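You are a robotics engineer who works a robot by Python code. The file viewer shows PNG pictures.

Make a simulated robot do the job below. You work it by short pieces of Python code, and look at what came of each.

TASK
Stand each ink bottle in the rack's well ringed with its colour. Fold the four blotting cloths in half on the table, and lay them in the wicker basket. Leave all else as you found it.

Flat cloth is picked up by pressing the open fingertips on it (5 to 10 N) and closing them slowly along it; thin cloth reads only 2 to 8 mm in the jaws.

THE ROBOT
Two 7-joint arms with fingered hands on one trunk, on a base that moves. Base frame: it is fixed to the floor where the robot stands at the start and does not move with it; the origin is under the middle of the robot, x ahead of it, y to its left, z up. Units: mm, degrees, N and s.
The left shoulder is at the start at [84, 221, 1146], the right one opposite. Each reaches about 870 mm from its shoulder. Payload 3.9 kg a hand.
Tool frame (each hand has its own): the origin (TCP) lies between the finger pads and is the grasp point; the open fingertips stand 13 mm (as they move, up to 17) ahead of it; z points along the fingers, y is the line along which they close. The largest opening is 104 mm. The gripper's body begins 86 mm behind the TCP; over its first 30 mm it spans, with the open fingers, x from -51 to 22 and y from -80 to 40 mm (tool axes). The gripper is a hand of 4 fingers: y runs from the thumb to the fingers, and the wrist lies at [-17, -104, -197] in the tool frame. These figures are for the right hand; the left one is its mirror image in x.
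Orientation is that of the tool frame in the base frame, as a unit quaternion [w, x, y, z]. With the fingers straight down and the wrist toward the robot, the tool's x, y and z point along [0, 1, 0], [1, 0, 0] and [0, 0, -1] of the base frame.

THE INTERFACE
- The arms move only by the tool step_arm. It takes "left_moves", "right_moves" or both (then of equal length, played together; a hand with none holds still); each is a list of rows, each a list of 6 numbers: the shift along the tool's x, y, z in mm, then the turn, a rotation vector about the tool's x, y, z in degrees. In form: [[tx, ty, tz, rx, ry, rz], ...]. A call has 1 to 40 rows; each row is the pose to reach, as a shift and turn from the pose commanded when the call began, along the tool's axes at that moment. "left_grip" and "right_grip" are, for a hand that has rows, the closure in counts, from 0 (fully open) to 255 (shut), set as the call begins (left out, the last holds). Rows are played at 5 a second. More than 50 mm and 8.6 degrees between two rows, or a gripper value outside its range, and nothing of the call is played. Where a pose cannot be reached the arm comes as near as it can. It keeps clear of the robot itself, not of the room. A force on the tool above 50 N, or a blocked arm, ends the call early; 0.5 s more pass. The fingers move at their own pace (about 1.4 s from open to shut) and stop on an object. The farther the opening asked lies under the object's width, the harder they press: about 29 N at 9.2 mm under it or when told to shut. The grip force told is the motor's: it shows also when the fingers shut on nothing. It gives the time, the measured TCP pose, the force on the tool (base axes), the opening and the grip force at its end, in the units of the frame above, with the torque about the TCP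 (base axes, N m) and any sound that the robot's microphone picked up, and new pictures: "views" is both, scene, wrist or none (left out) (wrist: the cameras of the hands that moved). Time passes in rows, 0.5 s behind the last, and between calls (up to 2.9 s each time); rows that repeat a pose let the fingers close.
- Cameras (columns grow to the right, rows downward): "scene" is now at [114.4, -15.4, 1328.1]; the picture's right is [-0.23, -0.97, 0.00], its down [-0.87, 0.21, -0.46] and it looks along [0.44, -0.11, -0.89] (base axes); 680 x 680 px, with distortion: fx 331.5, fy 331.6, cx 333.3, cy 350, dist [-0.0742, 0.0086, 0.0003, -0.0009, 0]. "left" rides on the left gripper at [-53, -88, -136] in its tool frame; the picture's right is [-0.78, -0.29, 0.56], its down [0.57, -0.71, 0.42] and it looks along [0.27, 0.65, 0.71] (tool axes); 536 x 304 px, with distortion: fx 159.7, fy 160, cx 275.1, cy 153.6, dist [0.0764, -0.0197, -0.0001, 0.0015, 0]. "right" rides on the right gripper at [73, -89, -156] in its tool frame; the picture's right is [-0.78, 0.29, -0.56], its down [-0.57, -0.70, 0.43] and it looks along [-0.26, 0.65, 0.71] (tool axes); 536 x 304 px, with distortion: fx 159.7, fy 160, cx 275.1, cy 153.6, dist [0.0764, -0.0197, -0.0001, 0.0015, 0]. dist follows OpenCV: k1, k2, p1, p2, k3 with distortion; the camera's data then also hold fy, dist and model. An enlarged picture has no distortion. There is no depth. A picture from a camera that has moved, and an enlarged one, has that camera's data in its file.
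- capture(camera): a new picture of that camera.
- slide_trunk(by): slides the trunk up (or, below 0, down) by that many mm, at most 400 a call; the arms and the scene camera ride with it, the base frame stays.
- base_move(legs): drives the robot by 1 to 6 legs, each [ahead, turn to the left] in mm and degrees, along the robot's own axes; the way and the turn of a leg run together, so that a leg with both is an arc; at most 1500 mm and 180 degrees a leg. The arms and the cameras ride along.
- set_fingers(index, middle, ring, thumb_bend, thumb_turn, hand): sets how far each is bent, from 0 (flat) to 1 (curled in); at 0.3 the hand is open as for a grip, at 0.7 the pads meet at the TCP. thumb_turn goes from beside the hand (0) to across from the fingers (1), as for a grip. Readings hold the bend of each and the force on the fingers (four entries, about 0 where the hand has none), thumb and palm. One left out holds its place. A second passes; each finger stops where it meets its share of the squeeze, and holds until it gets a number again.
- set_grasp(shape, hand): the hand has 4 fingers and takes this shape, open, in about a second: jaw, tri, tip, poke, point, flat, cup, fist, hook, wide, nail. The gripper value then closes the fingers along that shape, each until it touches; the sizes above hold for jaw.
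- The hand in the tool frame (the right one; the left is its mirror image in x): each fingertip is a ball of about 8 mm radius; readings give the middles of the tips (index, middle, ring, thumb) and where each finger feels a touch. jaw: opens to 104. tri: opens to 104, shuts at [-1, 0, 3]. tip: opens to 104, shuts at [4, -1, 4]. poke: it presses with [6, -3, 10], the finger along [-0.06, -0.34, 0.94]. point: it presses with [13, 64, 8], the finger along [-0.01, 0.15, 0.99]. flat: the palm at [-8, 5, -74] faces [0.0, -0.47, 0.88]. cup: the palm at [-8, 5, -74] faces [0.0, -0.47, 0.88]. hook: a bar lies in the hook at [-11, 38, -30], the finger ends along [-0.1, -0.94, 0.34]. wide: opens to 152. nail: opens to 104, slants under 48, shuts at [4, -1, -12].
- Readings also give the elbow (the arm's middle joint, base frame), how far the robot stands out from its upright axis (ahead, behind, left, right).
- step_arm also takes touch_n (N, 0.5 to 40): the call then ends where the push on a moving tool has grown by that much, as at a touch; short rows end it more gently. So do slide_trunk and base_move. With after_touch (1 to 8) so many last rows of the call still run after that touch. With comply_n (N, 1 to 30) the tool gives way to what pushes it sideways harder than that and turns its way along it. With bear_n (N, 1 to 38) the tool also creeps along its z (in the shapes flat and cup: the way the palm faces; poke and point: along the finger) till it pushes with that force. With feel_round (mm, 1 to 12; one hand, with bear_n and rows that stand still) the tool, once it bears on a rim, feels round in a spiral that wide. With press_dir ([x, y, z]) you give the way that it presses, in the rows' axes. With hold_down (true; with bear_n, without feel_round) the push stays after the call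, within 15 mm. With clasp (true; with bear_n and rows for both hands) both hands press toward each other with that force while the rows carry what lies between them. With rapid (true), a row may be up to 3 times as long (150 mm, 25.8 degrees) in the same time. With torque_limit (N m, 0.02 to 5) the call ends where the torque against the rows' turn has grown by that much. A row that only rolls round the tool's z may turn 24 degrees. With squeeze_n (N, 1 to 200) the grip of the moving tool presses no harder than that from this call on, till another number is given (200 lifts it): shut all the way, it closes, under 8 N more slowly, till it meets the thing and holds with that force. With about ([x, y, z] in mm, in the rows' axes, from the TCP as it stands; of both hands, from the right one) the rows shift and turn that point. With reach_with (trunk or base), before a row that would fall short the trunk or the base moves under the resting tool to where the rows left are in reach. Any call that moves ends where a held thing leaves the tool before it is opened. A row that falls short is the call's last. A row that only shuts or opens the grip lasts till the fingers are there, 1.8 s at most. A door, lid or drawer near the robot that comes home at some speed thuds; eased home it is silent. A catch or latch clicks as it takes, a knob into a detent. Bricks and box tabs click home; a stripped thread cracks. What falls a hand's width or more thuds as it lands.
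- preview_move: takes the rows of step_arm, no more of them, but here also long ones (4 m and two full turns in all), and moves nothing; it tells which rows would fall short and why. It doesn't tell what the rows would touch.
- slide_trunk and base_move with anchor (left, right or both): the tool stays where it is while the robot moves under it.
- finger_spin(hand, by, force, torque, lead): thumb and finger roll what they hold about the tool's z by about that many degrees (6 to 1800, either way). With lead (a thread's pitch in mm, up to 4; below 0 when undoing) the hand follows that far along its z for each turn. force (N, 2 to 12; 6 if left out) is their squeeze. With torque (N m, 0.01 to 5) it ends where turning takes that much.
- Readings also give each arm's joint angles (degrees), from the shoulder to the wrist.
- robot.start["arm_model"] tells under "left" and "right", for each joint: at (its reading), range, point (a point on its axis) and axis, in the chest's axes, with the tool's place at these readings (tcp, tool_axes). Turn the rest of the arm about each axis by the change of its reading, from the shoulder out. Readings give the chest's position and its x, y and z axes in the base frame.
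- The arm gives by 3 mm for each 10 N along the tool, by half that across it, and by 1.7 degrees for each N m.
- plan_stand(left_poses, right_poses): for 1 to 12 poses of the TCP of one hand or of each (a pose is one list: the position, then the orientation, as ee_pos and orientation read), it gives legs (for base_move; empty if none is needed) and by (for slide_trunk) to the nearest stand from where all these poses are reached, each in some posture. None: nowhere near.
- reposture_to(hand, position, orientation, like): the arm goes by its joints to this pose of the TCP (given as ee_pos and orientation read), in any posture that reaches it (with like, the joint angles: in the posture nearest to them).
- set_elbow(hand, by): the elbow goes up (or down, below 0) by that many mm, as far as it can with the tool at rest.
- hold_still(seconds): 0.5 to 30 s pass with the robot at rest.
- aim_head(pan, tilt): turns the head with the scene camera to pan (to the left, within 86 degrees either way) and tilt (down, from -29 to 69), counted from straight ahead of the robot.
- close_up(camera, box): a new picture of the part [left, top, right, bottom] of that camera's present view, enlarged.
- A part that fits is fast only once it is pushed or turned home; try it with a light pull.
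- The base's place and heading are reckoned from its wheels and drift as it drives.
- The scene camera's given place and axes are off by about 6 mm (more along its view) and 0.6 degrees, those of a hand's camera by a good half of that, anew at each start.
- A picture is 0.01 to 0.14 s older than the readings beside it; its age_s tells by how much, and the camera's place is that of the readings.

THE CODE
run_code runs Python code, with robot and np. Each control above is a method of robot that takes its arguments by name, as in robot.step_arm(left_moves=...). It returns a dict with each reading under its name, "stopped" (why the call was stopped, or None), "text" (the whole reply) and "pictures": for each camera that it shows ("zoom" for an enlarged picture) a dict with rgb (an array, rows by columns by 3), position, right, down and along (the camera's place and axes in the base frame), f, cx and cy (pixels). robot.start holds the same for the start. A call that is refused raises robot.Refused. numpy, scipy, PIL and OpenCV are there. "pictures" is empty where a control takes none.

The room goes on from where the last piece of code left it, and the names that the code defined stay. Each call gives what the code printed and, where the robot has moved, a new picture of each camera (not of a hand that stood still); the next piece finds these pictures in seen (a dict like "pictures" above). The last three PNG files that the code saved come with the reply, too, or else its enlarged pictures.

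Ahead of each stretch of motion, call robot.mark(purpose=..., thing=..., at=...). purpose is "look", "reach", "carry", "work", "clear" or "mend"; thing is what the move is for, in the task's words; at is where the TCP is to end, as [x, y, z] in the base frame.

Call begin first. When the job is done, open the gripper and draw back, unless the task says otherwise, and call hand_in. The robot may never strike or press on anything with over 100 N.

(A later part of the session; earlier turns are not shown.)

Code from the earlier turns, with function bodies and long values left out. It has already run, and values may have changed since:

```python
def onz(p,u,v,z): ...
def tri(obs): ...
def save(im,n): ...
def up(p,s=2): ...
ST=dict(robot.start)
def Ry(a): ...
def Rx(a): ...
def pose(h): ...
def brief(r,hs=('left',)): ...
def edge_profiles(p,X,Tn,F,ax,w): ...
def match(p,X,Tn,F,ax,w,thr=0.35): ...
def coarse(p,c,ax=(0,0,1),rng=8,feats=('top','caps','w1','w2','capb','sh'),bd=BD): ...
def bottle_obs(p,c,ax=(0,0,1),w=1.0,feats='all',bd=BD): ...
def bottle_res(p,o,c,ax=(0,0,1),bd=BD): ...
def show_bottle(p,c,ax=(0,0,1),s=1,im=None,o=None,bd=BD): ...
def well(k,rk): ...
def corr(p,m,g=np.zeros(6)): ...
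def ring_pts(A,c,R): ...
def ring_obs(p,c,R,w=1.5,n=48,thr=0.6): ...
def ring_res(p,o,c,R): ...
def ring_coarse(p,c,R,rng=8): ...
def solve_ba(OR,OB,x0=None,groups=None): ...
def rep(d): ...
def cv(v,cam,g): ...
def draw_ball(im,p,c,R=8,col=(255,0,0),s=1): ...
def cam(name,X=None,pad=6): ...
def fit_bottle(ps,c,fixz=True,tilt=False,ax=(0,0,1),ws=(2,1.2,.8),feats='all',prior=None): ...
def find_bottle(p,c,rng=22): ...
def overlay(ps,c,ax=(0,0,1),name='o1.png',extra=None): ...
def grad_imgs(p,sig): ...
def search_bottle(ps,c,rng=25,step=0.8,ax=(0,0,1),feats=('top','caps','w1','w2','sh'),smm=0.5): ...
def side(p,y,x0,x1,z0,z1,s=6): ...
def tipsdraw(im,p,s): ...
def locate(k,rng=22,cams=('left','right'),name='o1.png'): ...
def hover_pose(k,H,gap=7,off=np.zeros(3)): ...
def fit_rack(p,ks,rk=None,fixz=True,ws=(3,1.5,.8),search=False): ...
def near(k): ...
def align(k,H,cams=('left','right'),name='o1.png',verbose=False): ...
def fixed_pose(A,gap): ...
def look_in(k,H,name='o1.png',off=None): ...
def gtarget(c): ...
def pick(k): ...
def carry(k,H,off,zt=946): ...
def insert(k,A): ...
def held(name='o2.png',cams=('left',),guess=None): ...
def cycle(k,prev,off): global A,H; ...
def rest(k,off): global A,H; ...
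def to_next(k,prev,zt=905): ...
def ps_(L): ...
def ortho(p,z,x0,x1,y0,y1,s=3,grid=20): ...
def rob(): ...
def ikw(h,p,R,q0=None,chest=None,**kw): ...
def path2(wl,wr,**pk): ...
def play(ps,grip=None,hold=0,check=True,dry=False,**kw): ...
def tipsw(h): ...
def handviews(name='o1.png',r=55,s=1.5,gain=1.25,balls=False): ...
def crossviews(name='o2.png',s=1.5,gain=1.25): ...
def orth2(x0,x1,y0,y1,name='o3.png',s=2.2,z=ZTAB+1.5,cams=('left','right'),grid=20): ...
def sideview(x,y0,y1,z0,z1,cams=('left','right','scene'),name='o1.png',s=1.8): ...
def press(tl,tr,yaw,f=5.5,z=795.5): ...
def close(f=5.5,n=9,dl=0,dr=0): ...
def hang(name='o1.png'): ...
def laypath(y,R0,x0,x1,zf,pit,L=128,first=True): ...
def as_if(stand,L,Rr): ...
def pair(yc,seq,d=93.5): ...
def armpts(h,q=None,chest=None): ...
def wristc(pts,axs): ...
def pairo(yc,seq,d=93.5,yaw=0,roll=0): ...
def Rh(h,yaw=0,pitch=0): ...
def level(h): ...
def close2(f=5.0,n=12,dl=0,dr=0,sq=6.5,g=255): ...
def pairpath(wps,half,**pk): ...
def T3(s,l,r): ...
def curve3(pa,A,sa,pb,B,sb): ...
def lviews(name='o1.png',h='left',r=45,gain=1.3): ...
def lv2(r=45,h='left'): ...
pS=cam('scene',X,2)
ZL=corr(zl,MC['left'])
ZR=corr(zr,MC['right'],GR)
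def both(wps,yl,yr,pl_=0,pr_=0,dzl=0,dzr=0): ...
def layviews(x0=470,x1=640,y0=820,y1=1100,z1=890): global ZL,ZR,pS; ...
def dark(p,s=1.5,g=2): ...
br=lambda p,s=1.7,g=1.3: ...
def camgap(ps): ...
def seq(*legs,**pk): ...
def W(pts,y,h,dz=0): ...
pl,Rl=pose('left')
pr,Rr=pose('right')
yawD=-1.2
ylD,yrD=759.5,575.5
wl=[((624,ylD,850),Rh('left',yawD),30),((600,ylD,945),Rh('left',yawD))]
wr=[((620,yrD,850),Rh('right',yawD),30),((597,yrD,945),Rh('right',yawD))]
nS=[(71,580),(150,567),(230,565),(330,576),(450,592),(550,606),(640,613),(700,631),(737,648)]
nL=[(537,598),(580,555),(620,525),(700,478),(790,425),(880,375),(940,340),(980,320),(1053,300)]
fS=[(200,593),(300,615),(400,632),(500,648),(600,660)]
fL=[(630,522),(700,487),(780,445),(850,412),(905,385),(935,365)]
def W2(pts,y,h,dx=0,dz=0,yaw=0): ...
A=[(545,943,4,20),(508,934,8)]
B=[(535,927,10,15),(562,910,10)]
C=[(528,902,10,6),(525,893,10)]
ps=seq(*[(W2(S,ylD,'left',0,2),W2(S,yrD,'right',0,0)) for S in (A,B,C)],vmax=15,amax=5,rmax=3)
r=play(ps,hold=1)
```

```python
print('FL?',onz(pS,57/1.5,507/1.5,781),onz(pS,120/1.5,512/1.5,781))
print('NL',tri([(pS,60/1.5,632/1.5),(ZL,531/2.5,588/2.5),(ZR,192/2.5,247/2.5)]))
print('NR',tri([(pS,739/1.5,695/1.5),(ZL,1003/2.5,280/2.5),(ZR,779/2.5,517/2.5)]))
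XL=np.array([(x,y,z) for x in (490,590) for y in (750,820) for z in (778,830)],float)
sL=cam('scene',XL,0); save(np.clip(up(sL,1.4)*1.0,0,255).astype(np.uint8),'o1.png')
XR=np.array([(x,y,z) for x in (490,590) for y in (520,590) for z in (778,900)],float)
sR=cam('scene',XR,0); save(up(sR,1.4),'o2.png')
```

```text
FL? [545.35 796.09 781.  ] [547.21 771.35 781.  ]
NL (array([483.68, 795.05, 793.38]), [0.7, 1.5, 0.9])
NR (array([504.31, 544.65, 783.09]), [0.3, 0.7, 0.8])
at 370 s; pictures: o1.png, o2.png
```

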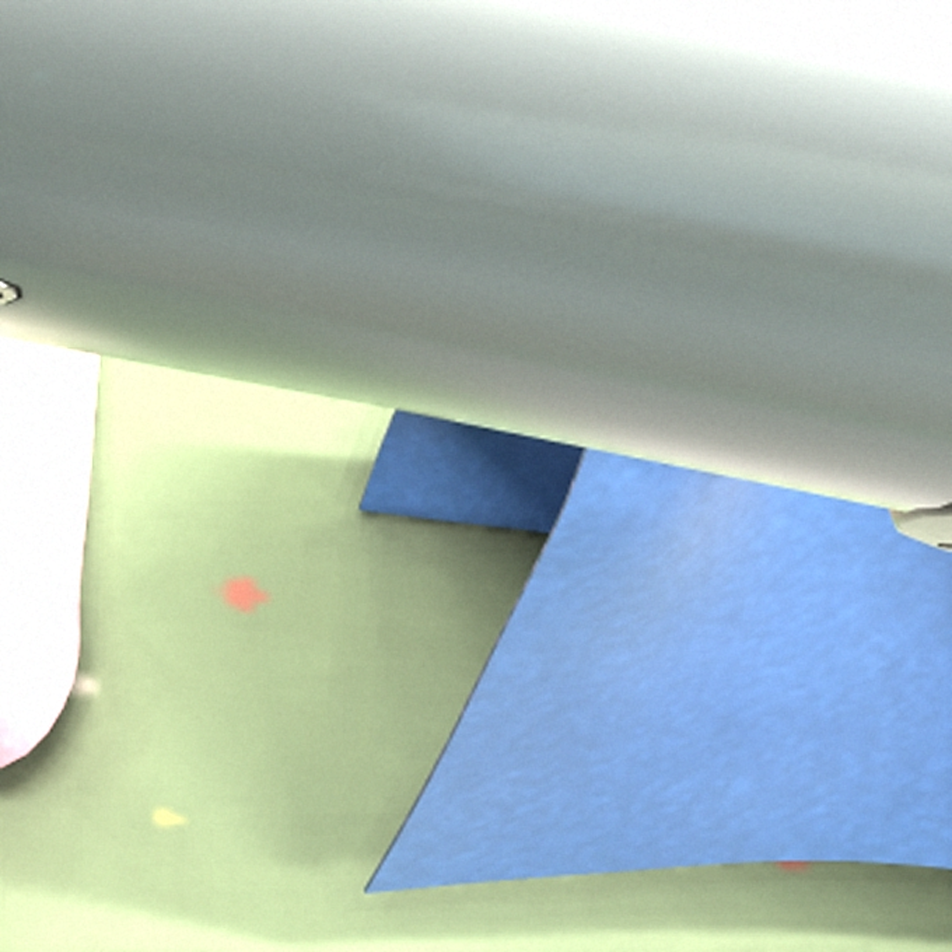

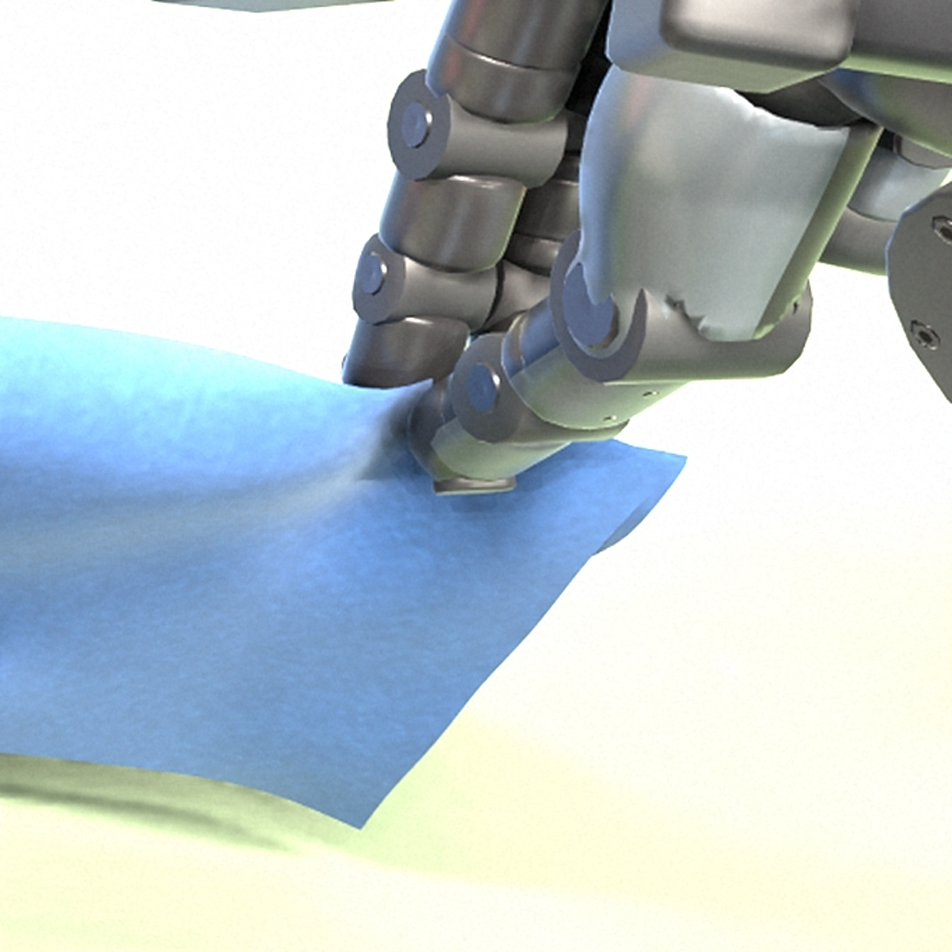

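```python
robot.mark(purpose='work',thing='blue blotting cloth',at=[578.,759.,893.])
wl=[((560,ylD,897),Rh('left',0,8),15),((578,ylD,892),Rh('left',0,7))]
wr=[((552,yrD,899),Rh('right',0,10),15),((568,yrD,894),Rh('right',0,10))]
ps=path2(wl,wr,vmax=12,amax=4,rmax=3)
r=play(ps,hold=1); brief(r,('left','right'))
layviews(500,630,520,810,890)
```

```text
t=372.4 stopped=None
 left: pos [578.3, 760.0, 891.1] q [-0.035, 0.707, 0.705, -0.051] F [0.0, -0.1, 0.3] M [0.03, 0.02, 0.0] w 0.0 gf 20.0
   tips [[-7.3, -2.2, 1.6], [10.7, -4.7, 1.0], [30.1, -4.9, -64.8], [-0.5, -14.5, 1.8]] ff [0.1, 0.0, 0.0, 0.1, 0.0, 0.0] j [75.4, 6.5, -84.3, 77.6, 44.5, -71.9, 85.6]
 right: pos [568.0, 575.6, 893.9] q [-0.073, 0.705, 0.703, -0.058] F [0.3, -0.7, 0.0] M [0.11, 0.03, 0.02] w 0.0 gf 19.9
   tips [[6.7, 2.3, 4.0], [-11.4, -0.4, 2.6], [-29.7, -5.5, -65.5], [-0.3, -10.7, 2.9]] ff [0.1, 0.1, 0.0, 0.1, 0.1, 0.0] j [-3.9, 65.0, -8.8, 118.6, 46.1, -70.2, 41.2]
  left joints allow a turn about the tool's z of: [100.0, -40.0]
  right joints allow a turn about the tool's z of: [30.0, -200.0]
at 373 s; pictures: scene, right, left, o3.png, o1.png, o2.png
```

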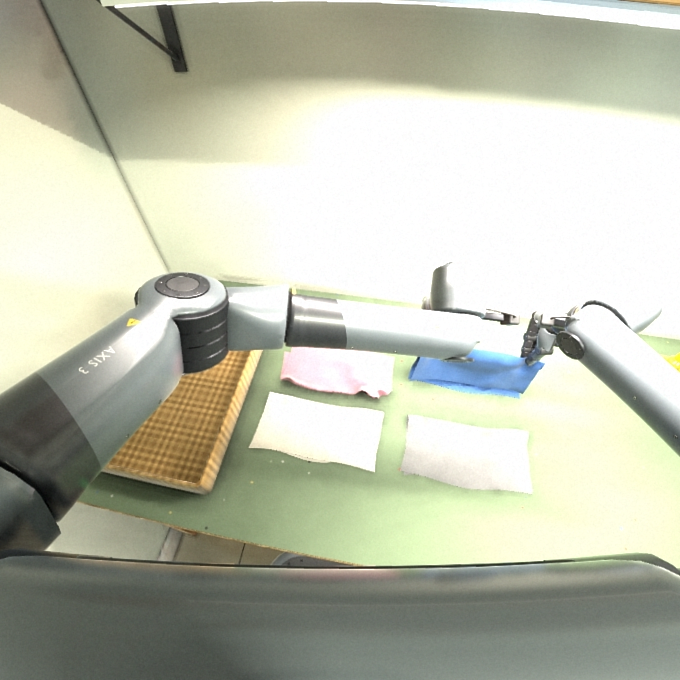

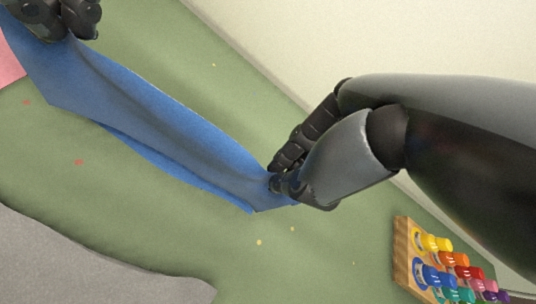

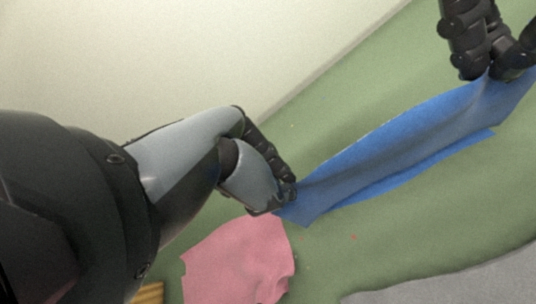

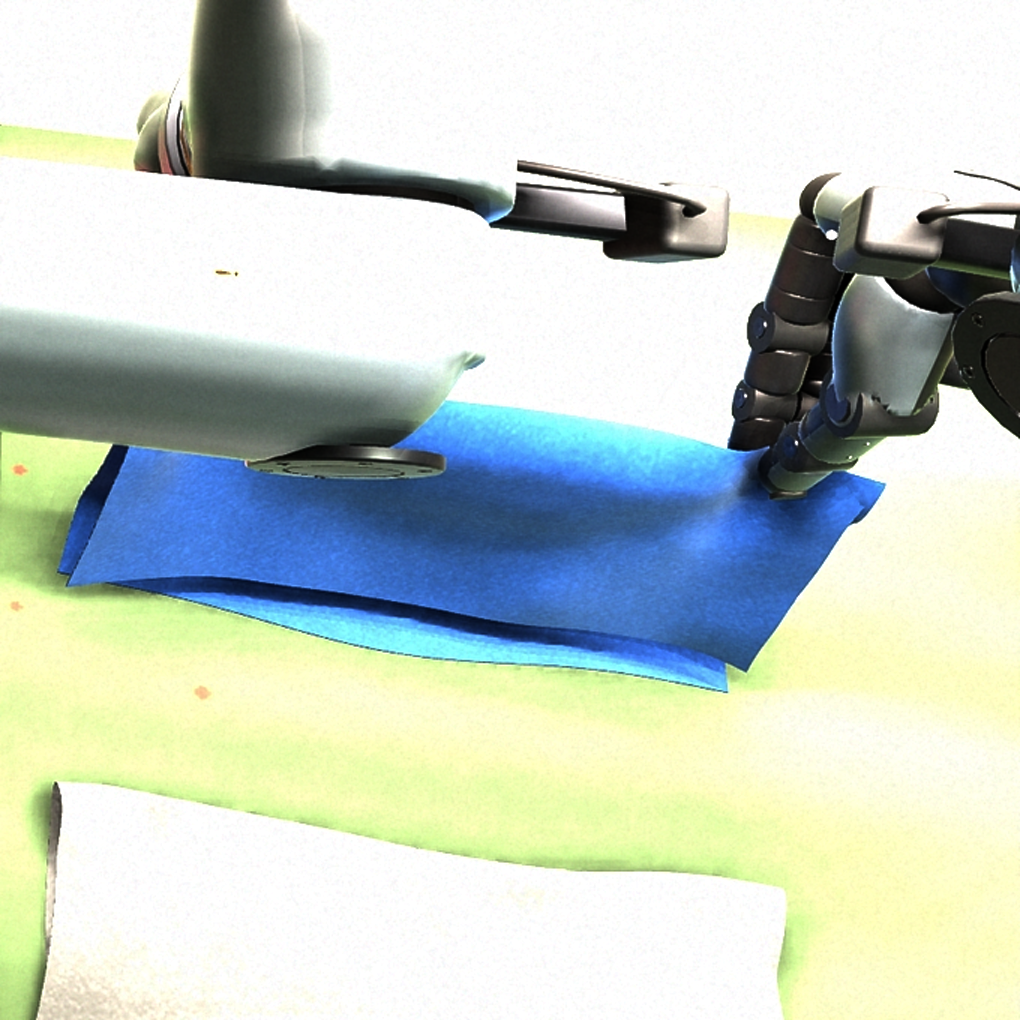

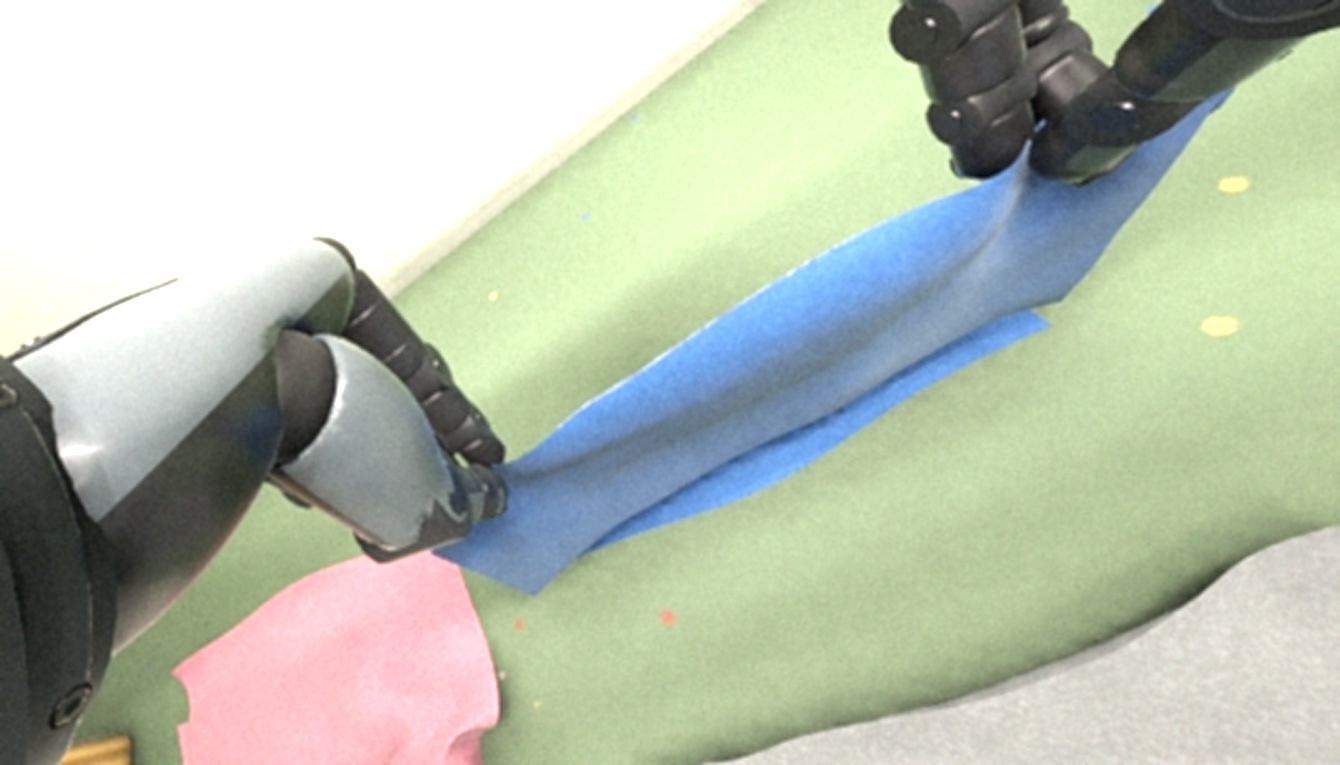

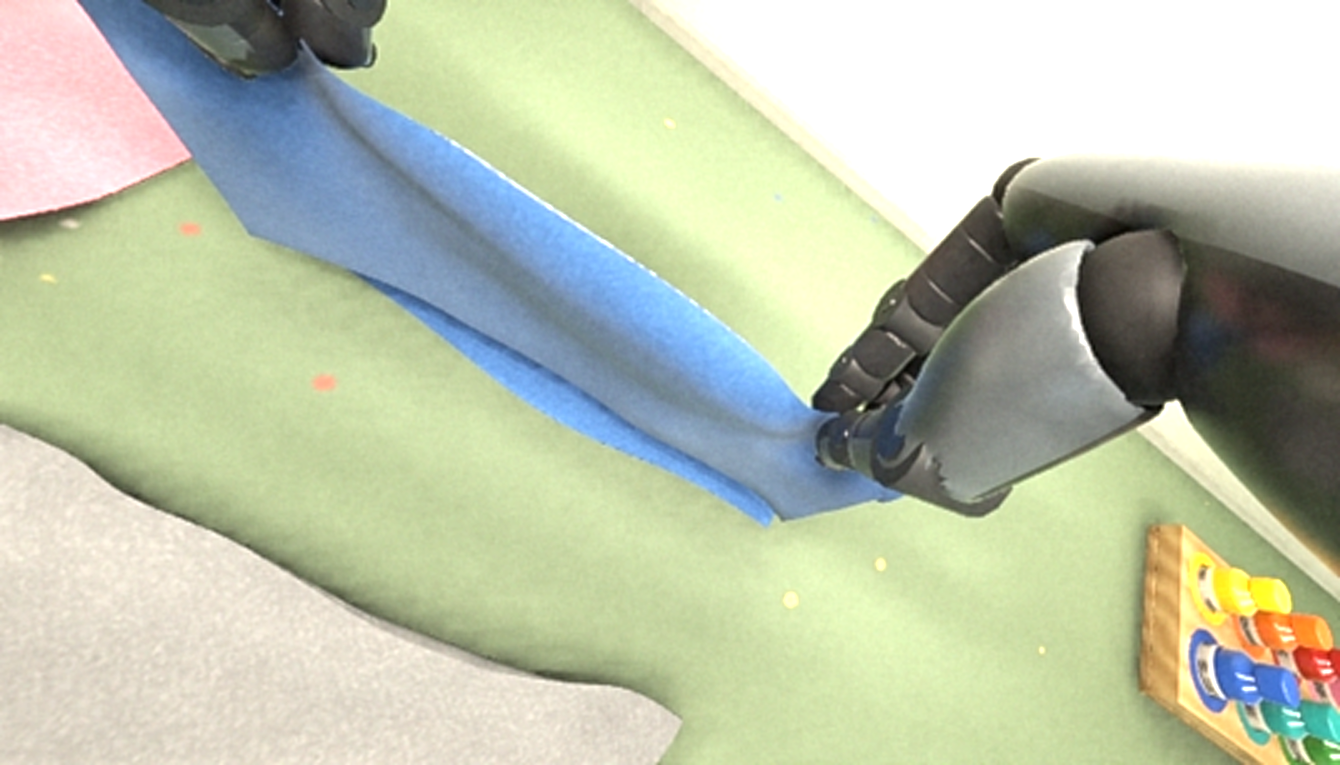

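```python
print('NL',tri([(pS,66/1.5,587/1.5),(ZL,537/2.5,595/2.5),(ZR,250/2.5,236/2.5)]))
print('NR',tri([(pS,747/1.5,672/1.5),(ZL,1060/2.5,299/2.5),(ZR,783/2.5,521/2.5)]))
print('far',[onz(pS,u/1.5,v/1.5,781).round()[:2] for u,v in [(57,573),(200,606),(400,654),(550,666),(727,692)]])
robot.mark(purpose='work',thing='blue blotting cloth',at=[638.,759.,811.])
wl=[((571,ylD,880),Rh('left',0,7),8),((590,ylD,858),Rh('left',0,8),15),((624,ylD,826),Rh('left',0,9),15),((638,ylD,811),Rh('left',0,9))]
wr=[((558,yrD,880),Rh('right',0,10),8),((580,yrD,858),Rh('right',0,13),15),((616,yrD,826),Rh('right',0,17),15),((631,yrD,812),Rh('right',0,18))]
ps=path2(wl,wr,vmax=12,amax=4,rmax=3)
print(play(ps,dry=True))
```

```text
NL (array([540.03, 792.63, 785.35]), [0.4, 1.4, 1.1])
NR (array([546.72, 540.37, 782.3 ]), [0.3, 0.9, 1.2])
far [array([548., 795.]), array([542., 741.]), array([534., 667.]), array([538., 612.]), array([538., 548.])]
every row is in reach
left fingertips at the last pose, as now bent (base frame): [[635.0, 752.0, 810.0], [633.0, 770.0, 811.0], [643.0, 791.0, 876.0], [623.0, 759.0, 812.0]]
right fingertips at the last pose, as now bent (base frame): [[632.0, 583.0, 808.0], [630.0, 565.0, 809.0], [646.0, 544.0, 875.0], [620.0, 576.0, 814.0]]
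at 373 s; pictures: scene
```

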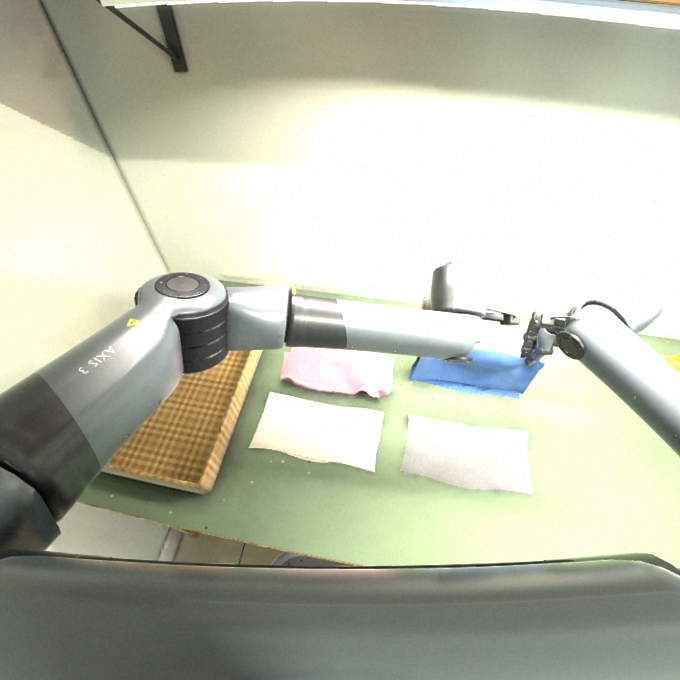

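```python
r=play(ps,hold=1); brief(r,('left','right'))
orth2(490,700,510,830,'o1.png',s=2.6); crossviews('o2.png',gain=1.1)
```

```text
t=376.3 stopped=None
 left: pos [638.1, 759.7, 811.4] q [-0.051, 0.703, 0.706, -0.066] F [-0.2, -0.3, 0.3] M [0.05, -0.02, 0.02] w 0.0 gf 20.1
   tips [[-7.3, -2.2, 1.6], [10.7, -4.7, 1.0], [30.1, -4.9, -64.8], [-0.5, -14.5, 1.8]] ff [0.0, 0.1, 0.0, 0.0, 0.1, 0.0] j [78.8, -11.7, -98.5, 38.8, 64.1, -51.6, 73.2]
 right: pos [631.2, 576.1, 812.9] q [-0.122, 0.698, 0.698, -0.099] F [0.2, -0.5, 0.1] M [0.08, 0.01, 0.0] w 0.0 gf 20.0
   tips [[6.7, 2.3, 4.0], [-11.4, -0.4, 2.6], [-29.7, -5.5, -65.5], [-0.3, -10.7, 2.9]] ff [0.0, 0.0, 0.1, 0.0, 0.0, 0.0] j [15.8, 54.9, -23.9, 91.7, 48.4, -68.7, 31.6]
  left joints allow a turn about the tool's z of: [40.0, 0.0]
  right joints allow a turn about the tool's z of: [20.0, -80.0]
at 376 s; pictures: scene, right, left, o1.png, o2.png
```

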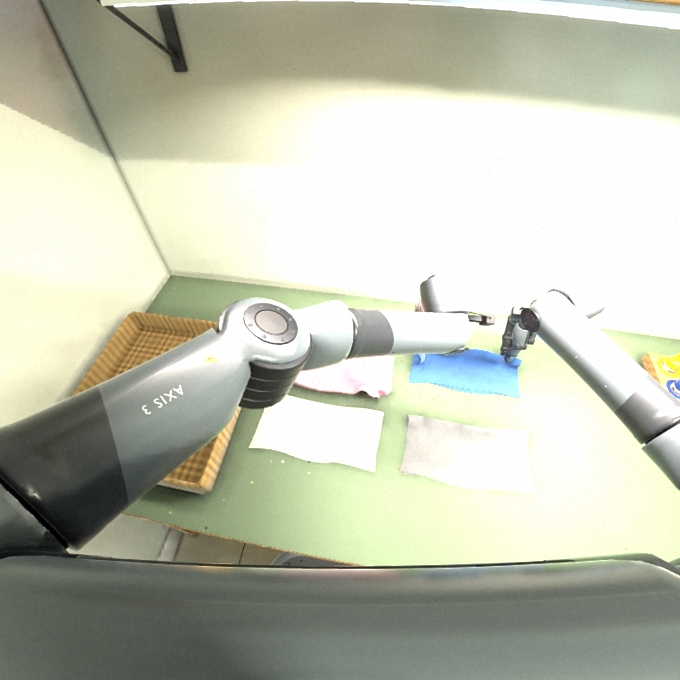

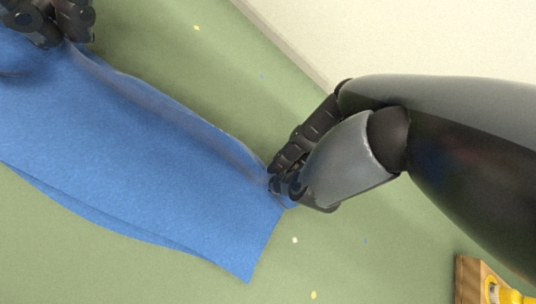

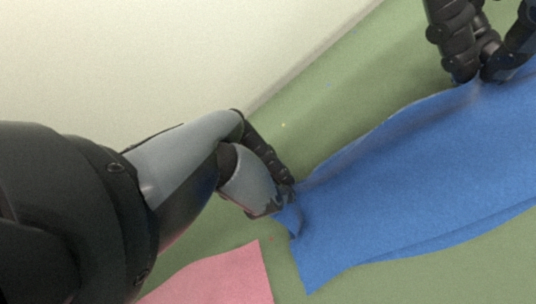

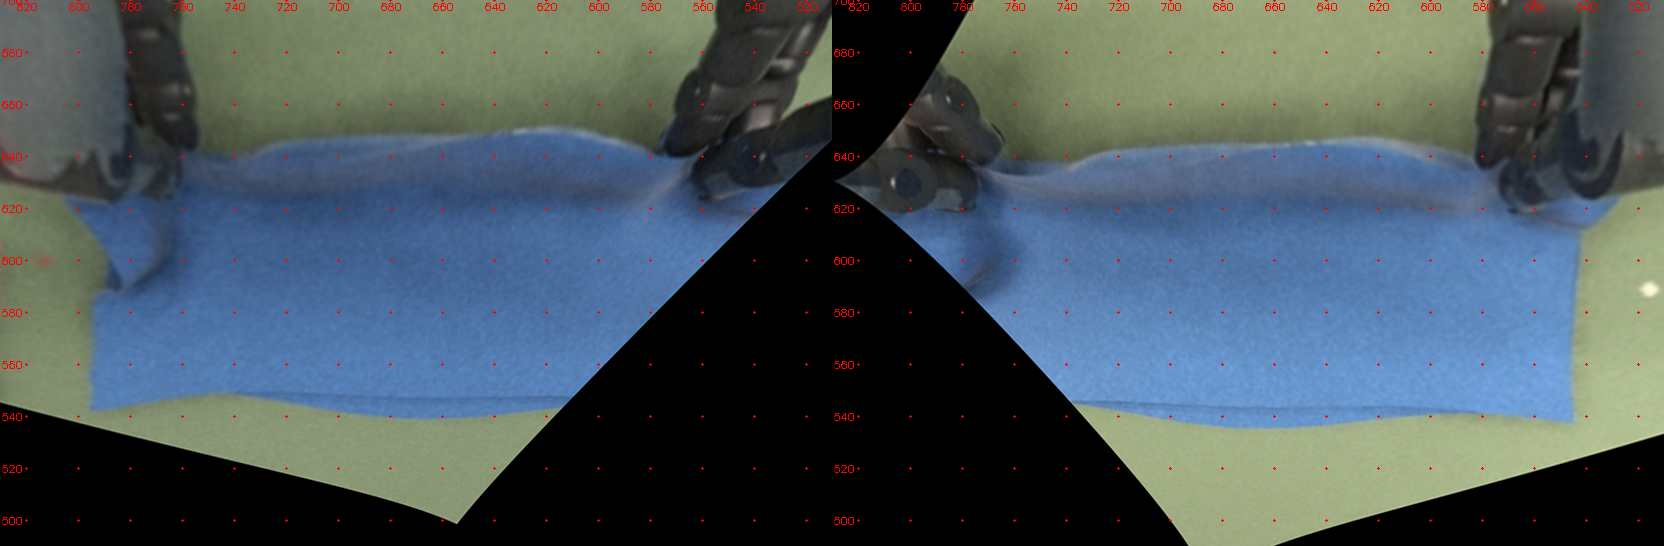

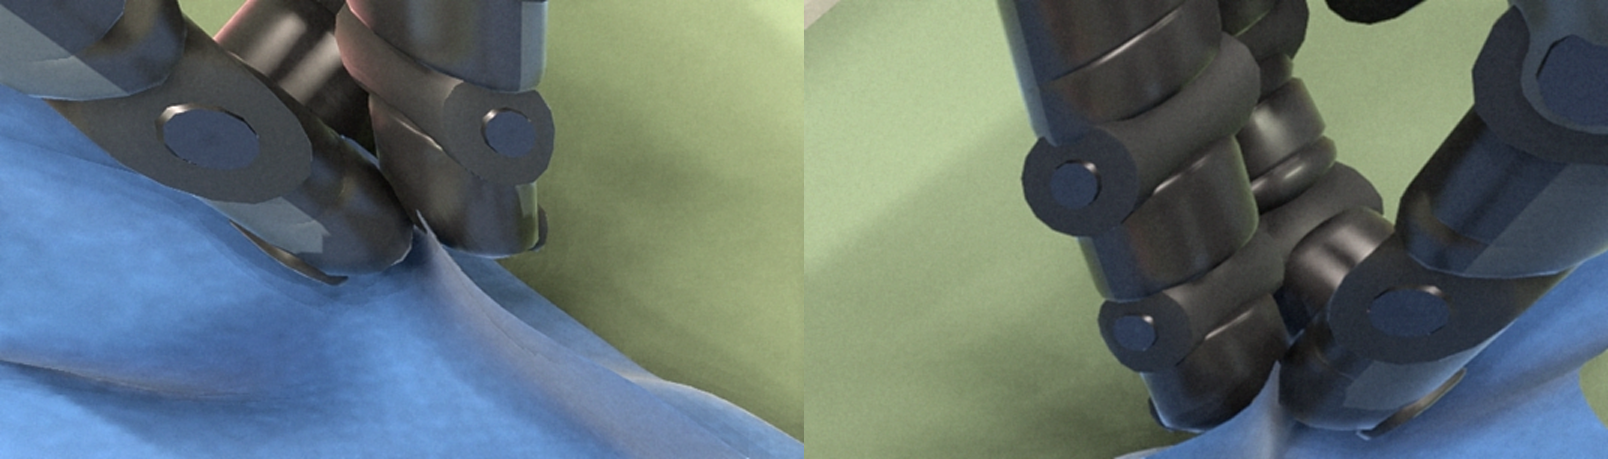

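```python
wl=[((657,ylD,805),Rh('left',0,4))]
wr=[((648,yrD,806),Rh('right',0,18))]
ps=path2(wl,wr,vmax=8,amax=4,rmax=3)
r=play(ps); 
pl,Rl=pose('left'); pr,Rr=pose('right')
robot.mark(purpose='clear',thing='blue blotting cloth',at=[665.,760.,865.])
wl=[(pl+[14,0,3],Rh('left',0,0),6),(pl+[27,0,14],Rh('left',0,-4),10),(pl+[8,2,62],Rh('left',0,-3))]
wr=[(pr+[14,0,2],Rr,6),(pr+[28,0,13],Rr,10),(pr+[14,0,60],Rh('right',0,4))]
ps=path2(wl,wr,vmax=14,amax=4,rmax=3)
ps={h:[pose(h)]*1+v for h,v in ps.items()}
r=play(ps,grip=195); brief(r,('left','right'))
orth2(490,700,510,830,'o1.png',s=2.6); orth2(490,700,510,830,'o2.png',s=2.6,cams=('scene',))
```

```text
Traceback (most recent call last):
  File "code138", line 4, in <module>
    r=play(ps);
  File "code52", line 25, in play
    if 'fall short' in t: raise RuntimeError(t)
                          ^^^^^^^^^^^^^^^^^^^^^
RuntimeError: left hand would fall short: row 4, 5 (row 4: the arm would meet the robot's body; short by 4.0 mm and 1.0 degrees; the last pose is in reach with the trunk moved by -50.0 mm; with reach_with the robot looks for a place from which the rows are in reach)
left fingertips at the last pose, as now bent (base frame): [[655.0, 752.0, 803.0], [652.0, 770.0, 804.0], [656.0, 791.0, 869.0], [642.0, 759.0, 804.0]]
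right fingertips at the last pose, as now bent (base frame): [[648.0, 582.0, 801.0], [647.0, 564.0, 803.0], [663.0, 544.0, 868.0], [637.0, 575.0, 807.0]]
at 376 s; pictures: scene
```

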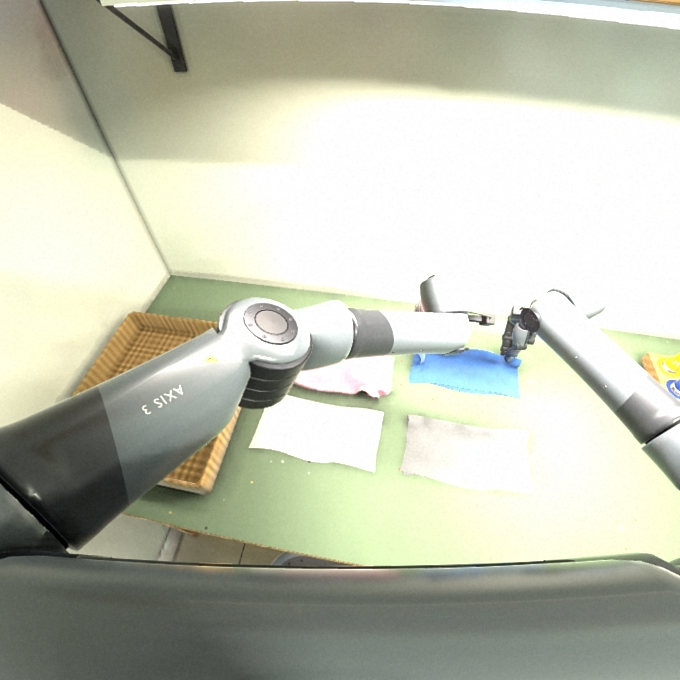

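```python
wl=[((657,ylD,805),Rx(-6)@Rh('left',0,2))]
wr=[((648,yrD,806),Rh('right',0,18))]
pl,pr=np.array(wl[0][0]),np.array(wr[0][0]); Rr=wr[0][1]
wl2=[(pl+[14,0,3],Rx(-9)@Rh('left',0,-2),6),(pl+[27,0,14],Rx(-10)@Rh('left',0,-6),10),(pl+[8,2,62],Rx(-6)@Rh('left',0,-4))]
wr2=[(pr+[14,0,2],Rr,6),(pr+[28,0,13],Rr,10),(pr+[14,0,60],Rh('right',0,4))]
t=play(seq((wl,wr),(wl2,wr2),vmax=10,amax=4,rmax=3),dry=True); print(t)
assert 'fall short' not in t
r=play(path2(wl,wr,vmax=8,amax=4,rmax=3))
robot.mark(purpose='clear',thing='blue blotting cloth',at=[665.,760.,865.])
ps=path2(wl2,wr2,vmax=14,amax=4,rmax=3)
ps={h:[pose(h)]*1+v for h,v in ps.items()}
r=play(ps,grip=195); brief(r,('left','right'))
orth2(490,700,510,830,'o1.png',s=2.6); orth2(490,700,510,830,'o2.png',s=2.6,cams=('scene',))
```

```text
every row is in reach
left fingertips at the last pose, as now bent (base frame): [[663.0, 754.0, 866.0], [660.0, 772.0, 864.0], [655.0, 799.0, 927.0], [650.0, 761.0, 864.0]]
right fingertips at the last pose, as now bent (base frame): [[664.0, 582.0, 862.0], [662.0, 564.0, 862.0], [662.0, 544.0, 930.0], [651.0, 575.0, 864.0]]
t=381.7 stopped=None
 left: pos [665.3, 760.8, 867.3] q [0.07, 0.704, 0.707, -0.022] F [-0.2, -0.1, 0.0] M [0.02, -0.02, 0.0] w 25.4 gf 0.1
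   tips [[-8.3, 19.7, 4.0], [10.7, 19.4, 3.9], [30.4, -7.4, -54.4], [-0.2, -20.8, 2.8]] ff [0.0, 0.0, 0.1, 0.0, 0.0, 0.1] j [81.3, 2.2, -99.1, 60.3, 42.8, -48.5, 96.0]
 right: pos [662.8, 575.2, 865.6] q [-0.036, 0.709, 0.704, -0.021] F [0.4, -0.4, 0.2] M [0.06, 0.06, 0.02] w 26.5 gf 0.0
   tips [[8.7, 21.0, 3.6], [-12.0, 20.1, 3.7], [-29.2, -7.0, -54.1], [-0.1, -21.6, 3.4]] ff [0.1, 0.0, 0.1, 0.0, 0.0, 0.1] j [12.1, 56.9, -19.3, 98.9, 40.1, -62.4, 36.3]
  left joints allow a turn about the tool's z of: [40.0, -30.0]
  right joints allow a turn about the tool's z of: [30.0, -100.0]
at 382 s; pictures: scene, right, left, o1.png, o2.png
```

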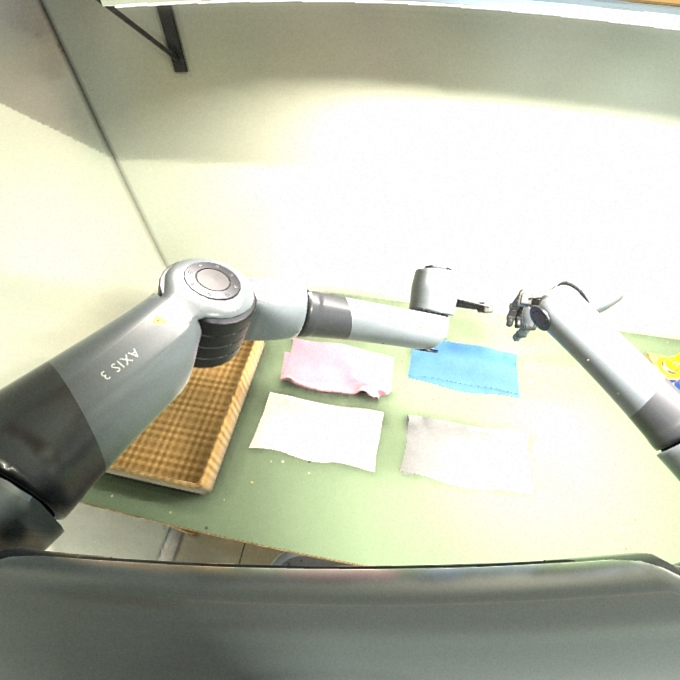

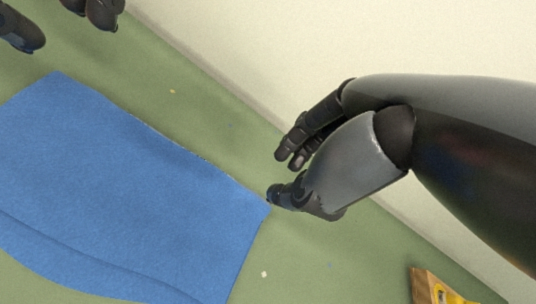

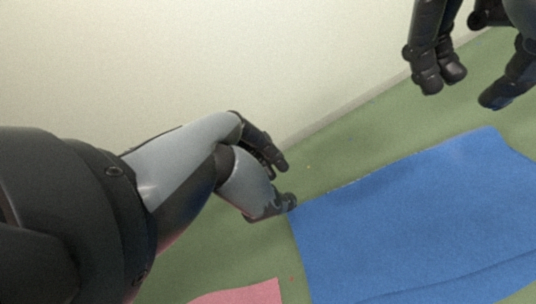

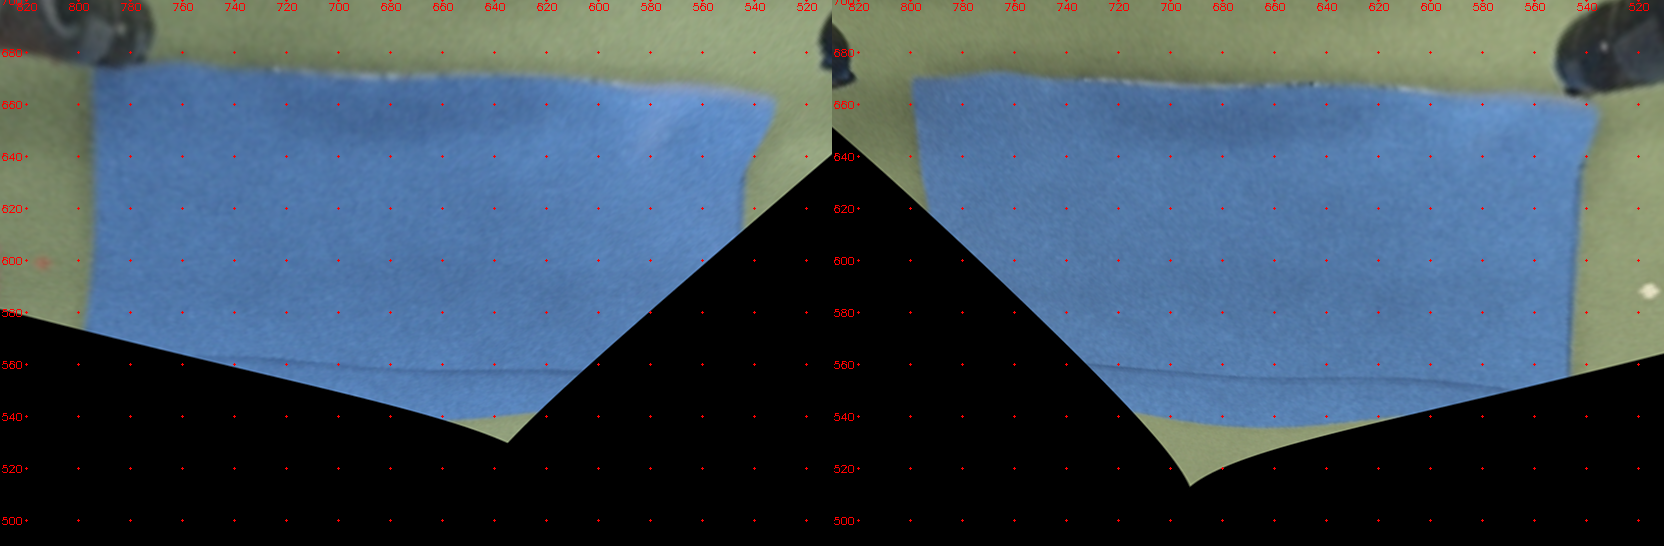

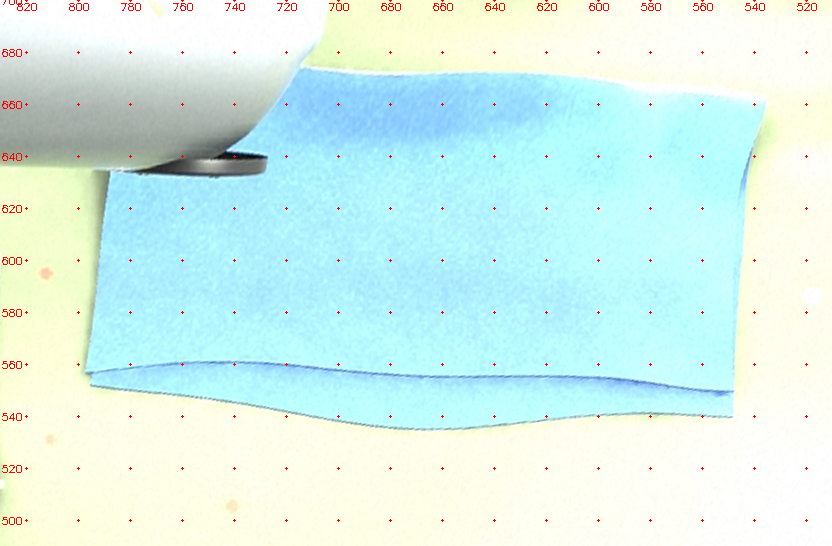

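```python
robot.mark(purpose='mend',thing='pink blotting cloth',at=[507.,1040.,835.])
wl=[((560,980,880),Rh('left',0,0),50),((507,1040,838),Rh('left',0,0))]
wr=[((560,800,880),Rh('right',0,3),50),((505,866,838),Rh('right',0,3))]
ps=path2(wl,wr); print(len(ps['left']),camgap(ps))
r=play(ps,grip=165); brief(r,('left','right')); print(ST['left_elbow'],ST['right_elbow'])
orth2(440,640,800,1120,'o1.png',s=2.8)
XR=np.array([(x,y,z) for x in (470,540) for y in (820,920) for z in (778,810)],float)
XL=np.array([(x,y,z) for x in (470,540) for y in (990,1090) for z in (778,810)],float)
lR=cam('left',XR,0); rR=cam('right',XR,0); lL=cam('left',XL,0); rL=cam('right',XL,0)
save(np.vstack([np.hstack([br(lR,g=1.1),br(rR,g=1.1)]),np.hstack([br(lL,g=1.2),br(rL,g=1.2)])]),'o2.png')
```

```text
11 61
t=384.3 stopped=None
 left: pos [507.0, 1040.9, 839.6] q [0.003, 0.707, 0.707, -0.008] F [-0.2, -0.2, 0.0] M [0.04, -0.03, 0.02] w 36.8 gf 0.0
   tips [[-8.8, 24.9, 3.8], [11.0, 25.9, 3.9], [30.4, -7.4, -54.4], [0.3, -27.5, 2.4]] ff [0.1, 0.0, 0.0, 0.0, 0.0, 0.1] j [73.4, 58.1, -109.2, 118.9, 18.8, -52.2, 103.4]
 right: pos [503.5, 866.0, 839.6] q [-0.031, 0.708, 0.706, -0.011] F [0.4, -0.5, 0.0] M [0.07, 0.04, 0.04] w 37.7 gf 0.0
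   tips [[9.5, 26.0, 3.7], [-11.0, 26.1, 3.9], [-29.2, -7.0, -54.1], [0.5, -27.2, 3.1]] ff [0.0, 0.0, 0.0, 0.0, 0.1, 0.1] j [14.6, 33.9, -50.6, 119.1, 1.4, -86.1, 70.7]
  left joints allow a turn about the tool's z of: [290.0, -40.0]
  right joints allow a turn about the tool's z of: [30.0, -260.0]
[257.1, 1325.1, 1212.0] [237.9, 547.1, 982.9]
at 384 s; pictures: scene, right, left, o1.png, o2.png
```

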